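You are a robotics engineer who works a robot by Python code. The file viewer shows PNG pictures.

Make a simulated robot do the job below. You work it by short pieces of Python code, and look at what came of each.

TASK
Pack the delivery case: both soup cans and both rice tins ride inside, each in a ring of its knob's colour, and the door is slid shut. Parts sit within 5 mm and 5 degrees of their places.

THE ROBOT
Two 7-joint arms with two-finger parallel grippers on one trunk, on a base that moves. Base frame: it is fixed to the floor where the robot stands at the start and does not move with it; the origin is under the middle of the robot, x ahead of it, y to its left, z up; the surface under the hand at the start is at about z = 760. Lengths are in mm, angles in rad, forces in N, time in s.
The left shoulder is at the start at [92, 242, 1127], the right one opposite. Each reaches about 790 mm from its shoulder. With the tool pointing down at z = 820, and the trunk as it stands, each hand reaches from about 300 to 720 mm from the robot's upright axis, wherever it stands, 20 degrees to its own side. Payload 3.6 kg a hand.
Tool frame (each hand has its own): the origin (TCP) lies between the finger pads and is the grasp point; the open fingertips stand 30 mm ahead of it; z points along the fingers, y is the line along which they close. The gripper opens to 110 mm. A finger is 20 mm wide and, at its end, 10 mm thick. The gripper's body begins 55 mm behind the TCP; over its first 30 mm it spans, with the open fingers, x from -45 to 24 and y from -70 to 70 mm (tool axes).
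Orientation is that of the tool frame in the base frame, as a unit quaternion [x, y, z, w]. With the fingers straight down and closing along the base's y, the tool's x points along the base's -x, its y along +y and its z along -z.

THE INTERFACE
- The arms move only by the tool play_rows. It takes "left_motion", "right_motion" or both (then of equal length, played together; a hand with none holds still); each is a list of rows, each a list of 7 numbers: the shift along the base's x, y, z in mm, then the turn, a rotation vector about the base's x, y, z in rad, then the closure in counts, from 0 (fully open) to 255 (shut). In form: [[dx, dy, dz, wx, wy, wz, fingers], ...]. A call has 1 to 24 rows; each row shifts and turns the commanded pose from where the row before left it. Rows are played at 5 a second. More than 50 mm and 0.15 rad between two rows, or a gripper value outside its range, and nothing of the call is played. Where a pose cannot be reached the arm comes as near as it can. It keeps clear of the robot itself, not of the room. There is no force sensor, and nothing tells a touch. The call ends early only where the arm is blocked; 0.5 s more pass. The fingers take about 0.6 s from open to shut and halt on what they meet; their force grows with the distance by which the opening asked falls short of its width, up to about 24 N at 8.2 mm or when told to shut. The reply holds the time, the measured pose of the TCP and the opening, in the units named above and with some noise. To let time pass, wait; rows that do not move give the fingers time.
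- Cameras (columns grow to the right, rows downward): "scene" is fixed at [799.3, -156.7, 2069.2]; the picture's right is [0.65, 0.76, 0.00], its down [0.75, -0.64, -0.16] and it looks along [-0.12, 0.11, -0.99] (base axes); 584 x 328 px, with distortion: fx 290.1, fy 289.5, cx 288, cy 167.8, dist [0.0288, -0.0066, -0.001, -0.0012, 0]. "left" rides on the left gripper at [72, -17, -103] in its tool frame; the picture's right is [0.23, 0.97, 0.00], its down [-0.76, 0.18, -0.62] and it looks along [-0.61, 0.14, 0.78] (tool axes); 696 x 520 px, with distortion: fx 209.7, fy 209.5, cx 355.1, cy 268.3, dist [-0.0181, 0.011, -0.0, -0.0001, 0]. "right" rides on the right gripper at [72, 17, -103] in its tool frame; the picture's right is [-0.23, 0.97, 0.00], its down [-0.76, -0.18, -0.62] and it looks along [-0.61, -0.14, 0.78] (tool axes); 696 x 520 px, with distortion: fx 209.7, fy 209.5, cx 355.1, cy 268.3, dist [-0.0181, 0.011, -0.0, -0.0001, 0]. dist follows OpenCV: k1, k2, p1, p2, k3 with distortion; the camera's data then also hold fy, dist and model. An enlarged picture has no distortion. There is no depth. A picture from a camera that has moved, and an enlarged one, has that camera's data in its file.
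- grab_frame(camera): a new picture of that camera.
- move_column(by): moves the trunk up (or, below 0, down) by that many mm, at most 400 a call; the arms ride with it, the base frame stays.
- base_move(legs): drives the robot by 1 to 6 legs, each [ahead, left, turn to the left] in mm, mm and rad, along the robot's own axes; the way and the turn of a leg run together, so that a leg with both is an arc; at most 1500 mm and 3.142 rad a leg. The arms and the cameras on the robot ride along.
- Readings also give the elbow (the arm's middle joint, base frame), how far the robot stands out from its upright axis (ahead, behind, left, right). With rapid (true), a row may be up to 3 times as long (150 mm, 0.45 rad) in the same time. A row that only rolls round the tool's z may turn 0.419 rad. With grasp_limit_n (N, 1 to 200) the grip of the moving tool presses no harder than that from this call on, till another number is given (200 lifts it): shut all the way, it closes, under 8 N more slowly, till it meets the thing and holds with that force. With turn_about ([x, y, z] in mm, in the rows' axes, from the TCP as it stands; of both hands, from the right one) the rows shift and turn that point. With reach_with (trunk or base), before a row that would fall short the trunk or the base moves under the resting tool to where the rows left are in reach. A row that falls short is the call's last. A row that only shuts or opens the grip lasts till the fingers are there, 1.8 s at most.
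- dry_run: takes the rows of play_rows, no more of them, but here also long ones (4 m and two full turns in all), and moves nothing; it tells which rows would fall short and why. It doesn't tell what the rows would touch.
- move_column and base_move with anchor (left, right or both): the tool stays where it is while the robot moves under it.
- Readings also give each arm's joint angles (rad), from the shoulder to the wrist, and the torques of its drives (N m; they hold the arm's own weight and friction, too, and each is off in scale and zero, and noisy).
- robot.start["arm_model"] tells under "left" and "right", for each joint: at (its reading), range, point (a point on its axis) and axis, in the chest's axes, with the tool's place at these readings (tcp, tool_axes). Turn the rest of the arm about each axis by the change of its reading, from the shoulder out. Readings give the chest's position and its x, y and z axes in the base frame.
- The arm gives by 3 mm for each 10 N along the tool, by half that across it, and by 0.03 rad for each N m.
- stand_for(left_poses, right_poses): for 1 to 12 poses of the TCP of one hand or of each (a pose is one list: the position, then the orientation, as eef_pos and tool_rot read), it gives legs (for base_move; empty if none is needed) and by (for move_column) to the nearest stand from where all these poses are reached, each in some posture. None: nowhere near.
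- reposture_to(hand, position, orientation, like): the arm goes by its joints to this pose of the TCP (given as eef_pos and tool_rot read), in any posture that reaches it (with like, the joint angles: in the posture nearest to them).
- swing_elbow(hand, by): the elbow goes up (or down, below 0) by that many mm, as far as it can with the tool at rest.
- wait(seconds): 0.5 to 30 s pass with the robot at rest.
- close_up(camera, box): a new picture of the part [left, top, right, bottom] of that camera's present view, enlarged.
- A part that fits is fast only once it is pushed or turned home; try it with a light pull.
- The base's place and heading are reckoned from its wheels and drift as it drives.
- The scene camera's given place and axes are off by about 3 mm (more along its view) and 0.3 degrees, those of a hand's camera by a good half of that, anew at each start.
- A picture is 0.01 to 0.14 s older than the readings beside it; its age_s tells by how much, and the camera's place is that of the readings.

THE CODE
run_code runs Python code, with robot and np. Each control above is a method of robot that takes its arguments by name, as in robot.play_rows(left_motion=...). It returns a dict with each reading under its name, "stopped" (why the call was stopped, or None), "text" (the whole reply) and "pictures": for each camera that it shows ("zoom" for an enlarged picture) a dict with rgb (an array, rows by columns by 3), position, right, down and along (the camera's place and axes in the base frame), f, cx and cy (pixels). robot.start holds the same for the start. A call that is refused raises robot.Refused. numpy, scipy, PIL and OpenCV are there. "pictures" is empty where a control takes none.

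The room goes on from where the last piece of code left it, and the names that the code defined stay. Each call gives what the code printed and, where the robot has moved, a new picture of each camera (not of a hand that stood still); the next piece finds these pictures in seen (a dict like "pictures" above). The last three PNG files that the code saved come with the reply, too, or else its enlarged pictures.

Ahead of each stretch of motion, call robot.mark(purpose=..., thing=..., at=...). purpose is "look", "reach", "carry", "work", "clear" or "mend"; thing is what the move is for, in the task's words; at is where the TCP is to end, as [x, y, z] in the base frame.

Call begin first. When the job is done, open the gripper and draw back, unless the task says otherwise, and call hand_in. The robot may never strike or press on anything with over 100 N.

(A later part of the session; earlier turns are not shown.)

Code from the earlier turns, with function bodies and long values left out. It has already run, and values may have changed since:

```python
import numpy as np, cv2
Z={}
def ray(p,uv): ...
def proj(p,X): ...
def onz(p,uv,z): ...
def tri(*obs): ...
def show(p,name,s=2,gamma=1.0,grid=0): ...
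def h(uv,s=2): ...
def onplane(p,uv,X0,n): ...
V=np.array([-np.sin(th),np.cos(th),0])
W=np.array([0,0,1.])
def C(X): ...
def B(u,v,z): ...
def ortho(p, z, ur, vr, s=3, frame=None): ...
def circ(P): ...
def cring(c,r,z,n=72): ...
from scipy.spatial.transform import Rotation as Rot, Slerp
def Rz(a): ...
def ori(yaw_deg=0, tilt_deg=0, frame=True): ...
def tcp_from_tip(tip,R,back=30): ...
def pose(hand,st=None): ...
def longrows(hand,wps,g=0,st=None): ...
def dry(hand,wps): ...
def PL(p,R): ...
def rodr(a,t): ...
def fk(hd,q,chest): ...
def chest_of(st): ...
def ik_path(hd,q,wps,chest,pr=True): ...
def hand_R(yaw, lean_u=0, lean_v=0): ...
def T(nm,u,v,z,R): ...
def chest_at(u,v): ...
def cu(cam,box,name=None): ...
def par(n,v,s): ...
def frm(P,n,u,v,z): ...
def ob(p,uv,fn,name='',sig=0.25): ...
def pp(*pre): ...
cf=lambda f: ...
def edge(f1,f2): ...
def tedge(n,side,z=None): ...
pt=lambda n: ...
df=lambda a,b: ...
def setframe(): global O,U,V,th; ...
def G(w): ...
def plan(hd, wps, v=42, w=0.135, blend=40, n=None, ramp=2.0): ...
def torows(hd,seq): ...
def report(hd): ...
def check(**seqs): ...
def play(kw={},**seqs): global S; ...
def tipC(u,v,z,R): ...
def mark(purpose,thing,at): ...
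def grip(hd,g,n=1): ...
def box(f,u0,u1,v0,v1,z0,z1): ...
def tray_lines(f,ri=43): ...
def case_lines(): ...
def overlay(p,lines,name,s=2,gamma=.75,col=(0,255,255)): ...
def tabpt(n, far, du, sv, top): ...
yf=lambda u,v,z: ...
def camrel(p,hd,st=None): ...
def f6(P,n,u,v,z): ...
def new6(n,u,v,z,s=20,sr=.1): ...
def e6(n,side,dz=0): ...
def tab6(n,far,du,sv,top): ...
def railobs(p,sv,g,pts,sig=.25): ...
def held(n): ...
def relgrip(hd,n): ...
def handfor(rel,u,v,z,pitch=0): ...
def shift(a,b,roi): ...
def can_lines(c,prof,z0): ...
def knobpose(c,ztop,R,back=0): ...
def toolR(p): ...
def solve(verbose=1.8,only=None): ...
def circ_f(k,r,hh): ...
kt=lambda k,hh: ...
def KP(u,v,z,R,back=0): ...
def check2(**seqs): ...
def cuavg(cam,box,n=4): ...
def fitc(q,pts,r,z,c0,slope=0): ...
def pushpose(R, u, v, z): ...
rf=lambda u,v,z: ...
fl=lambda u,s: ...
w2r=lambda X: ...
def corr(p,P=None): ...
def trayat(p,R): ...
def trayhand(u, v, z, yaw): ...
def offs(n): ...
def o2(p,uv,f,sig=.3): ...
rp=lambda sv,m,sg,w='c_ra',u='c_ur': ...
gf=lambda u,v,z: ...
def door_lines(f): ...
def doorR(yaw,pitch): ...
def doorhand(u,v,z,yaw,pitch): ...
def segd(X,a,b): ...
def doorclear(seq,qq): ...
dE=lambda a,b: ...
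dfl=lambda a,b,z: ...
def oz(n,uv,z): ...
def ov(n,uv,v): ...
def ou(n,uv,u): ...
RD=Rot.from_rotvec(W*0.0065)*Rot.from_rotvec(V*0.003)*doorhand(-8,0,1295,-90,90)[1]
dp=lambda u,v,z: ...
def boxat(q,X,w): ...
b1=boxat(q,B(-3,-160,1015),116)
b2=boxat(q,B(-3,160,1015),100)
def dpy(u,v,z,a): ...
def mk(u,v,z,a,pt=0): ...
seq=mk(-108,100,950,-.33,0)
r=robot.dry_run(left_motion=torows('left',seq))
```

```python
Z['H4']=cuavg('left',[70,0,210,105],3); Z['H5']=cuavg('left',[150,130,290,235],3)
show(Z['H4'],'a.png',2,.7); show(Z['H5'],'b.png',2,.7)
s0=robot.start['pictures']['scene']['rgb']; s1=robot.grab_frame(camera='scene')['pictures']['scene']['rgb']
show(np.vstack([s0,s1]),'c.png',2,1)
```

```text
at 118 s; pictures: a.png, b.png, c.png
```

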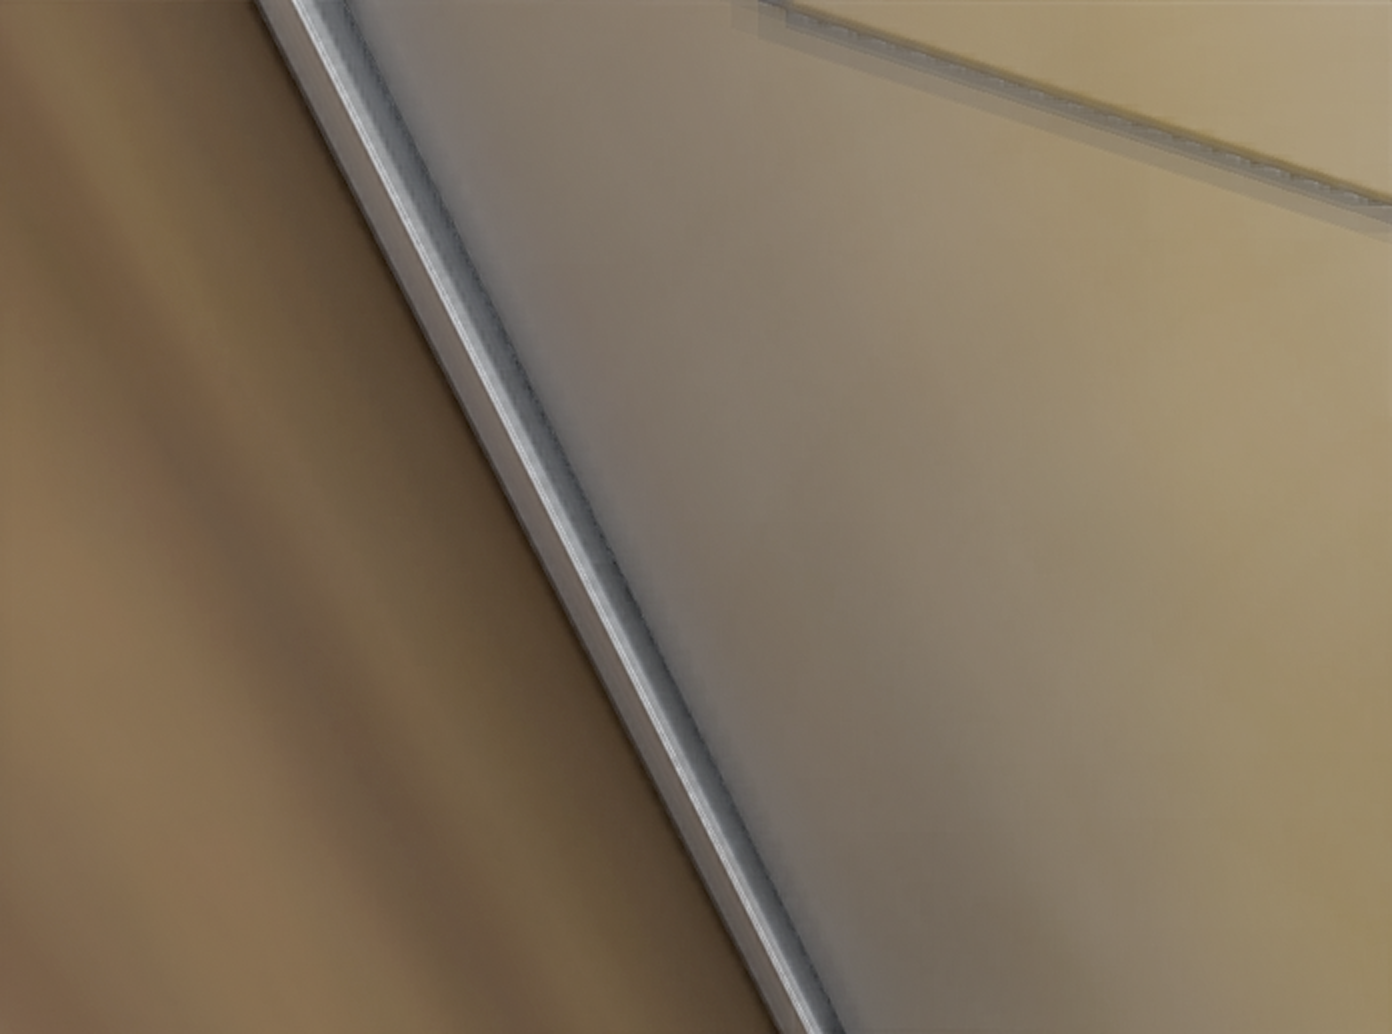

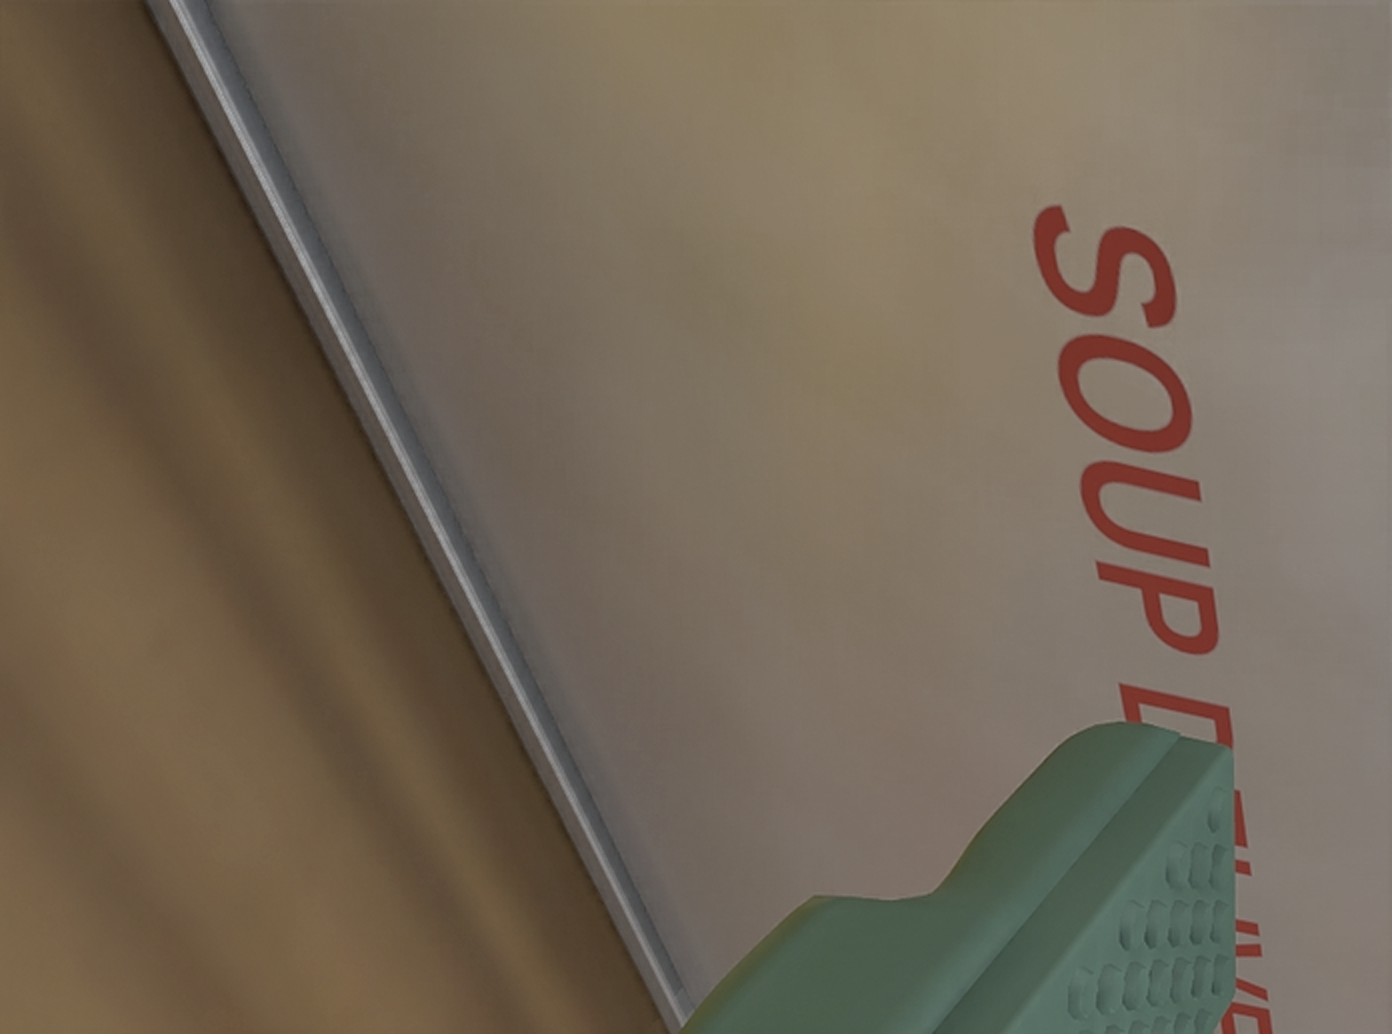

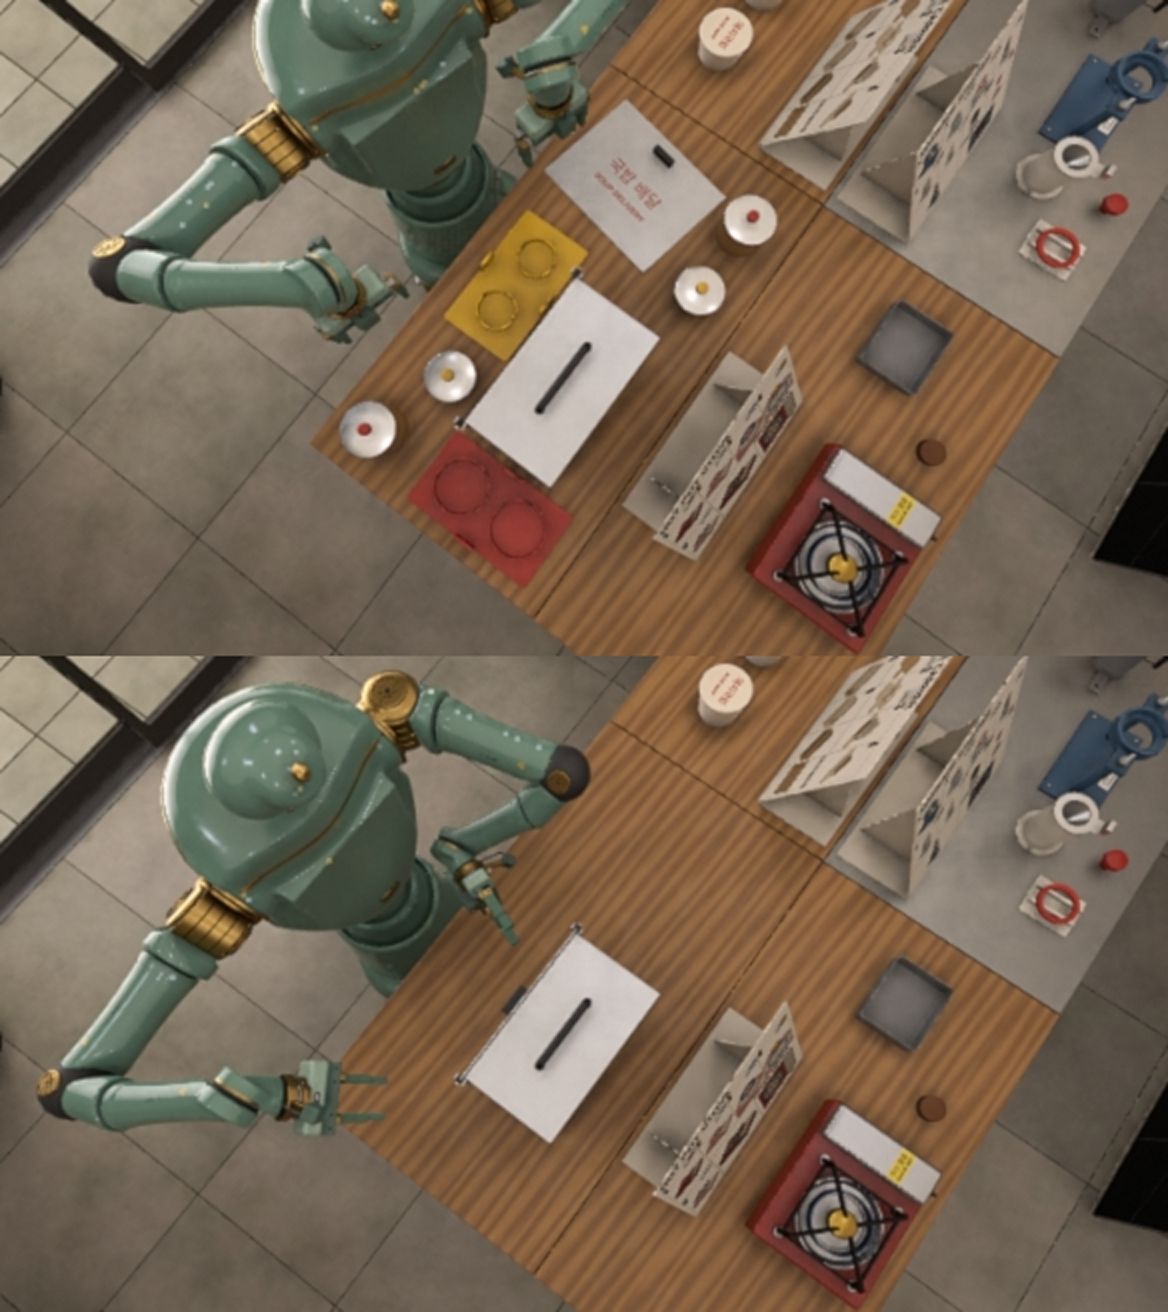

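Request:
hand_in()

```text
Handed in.
```

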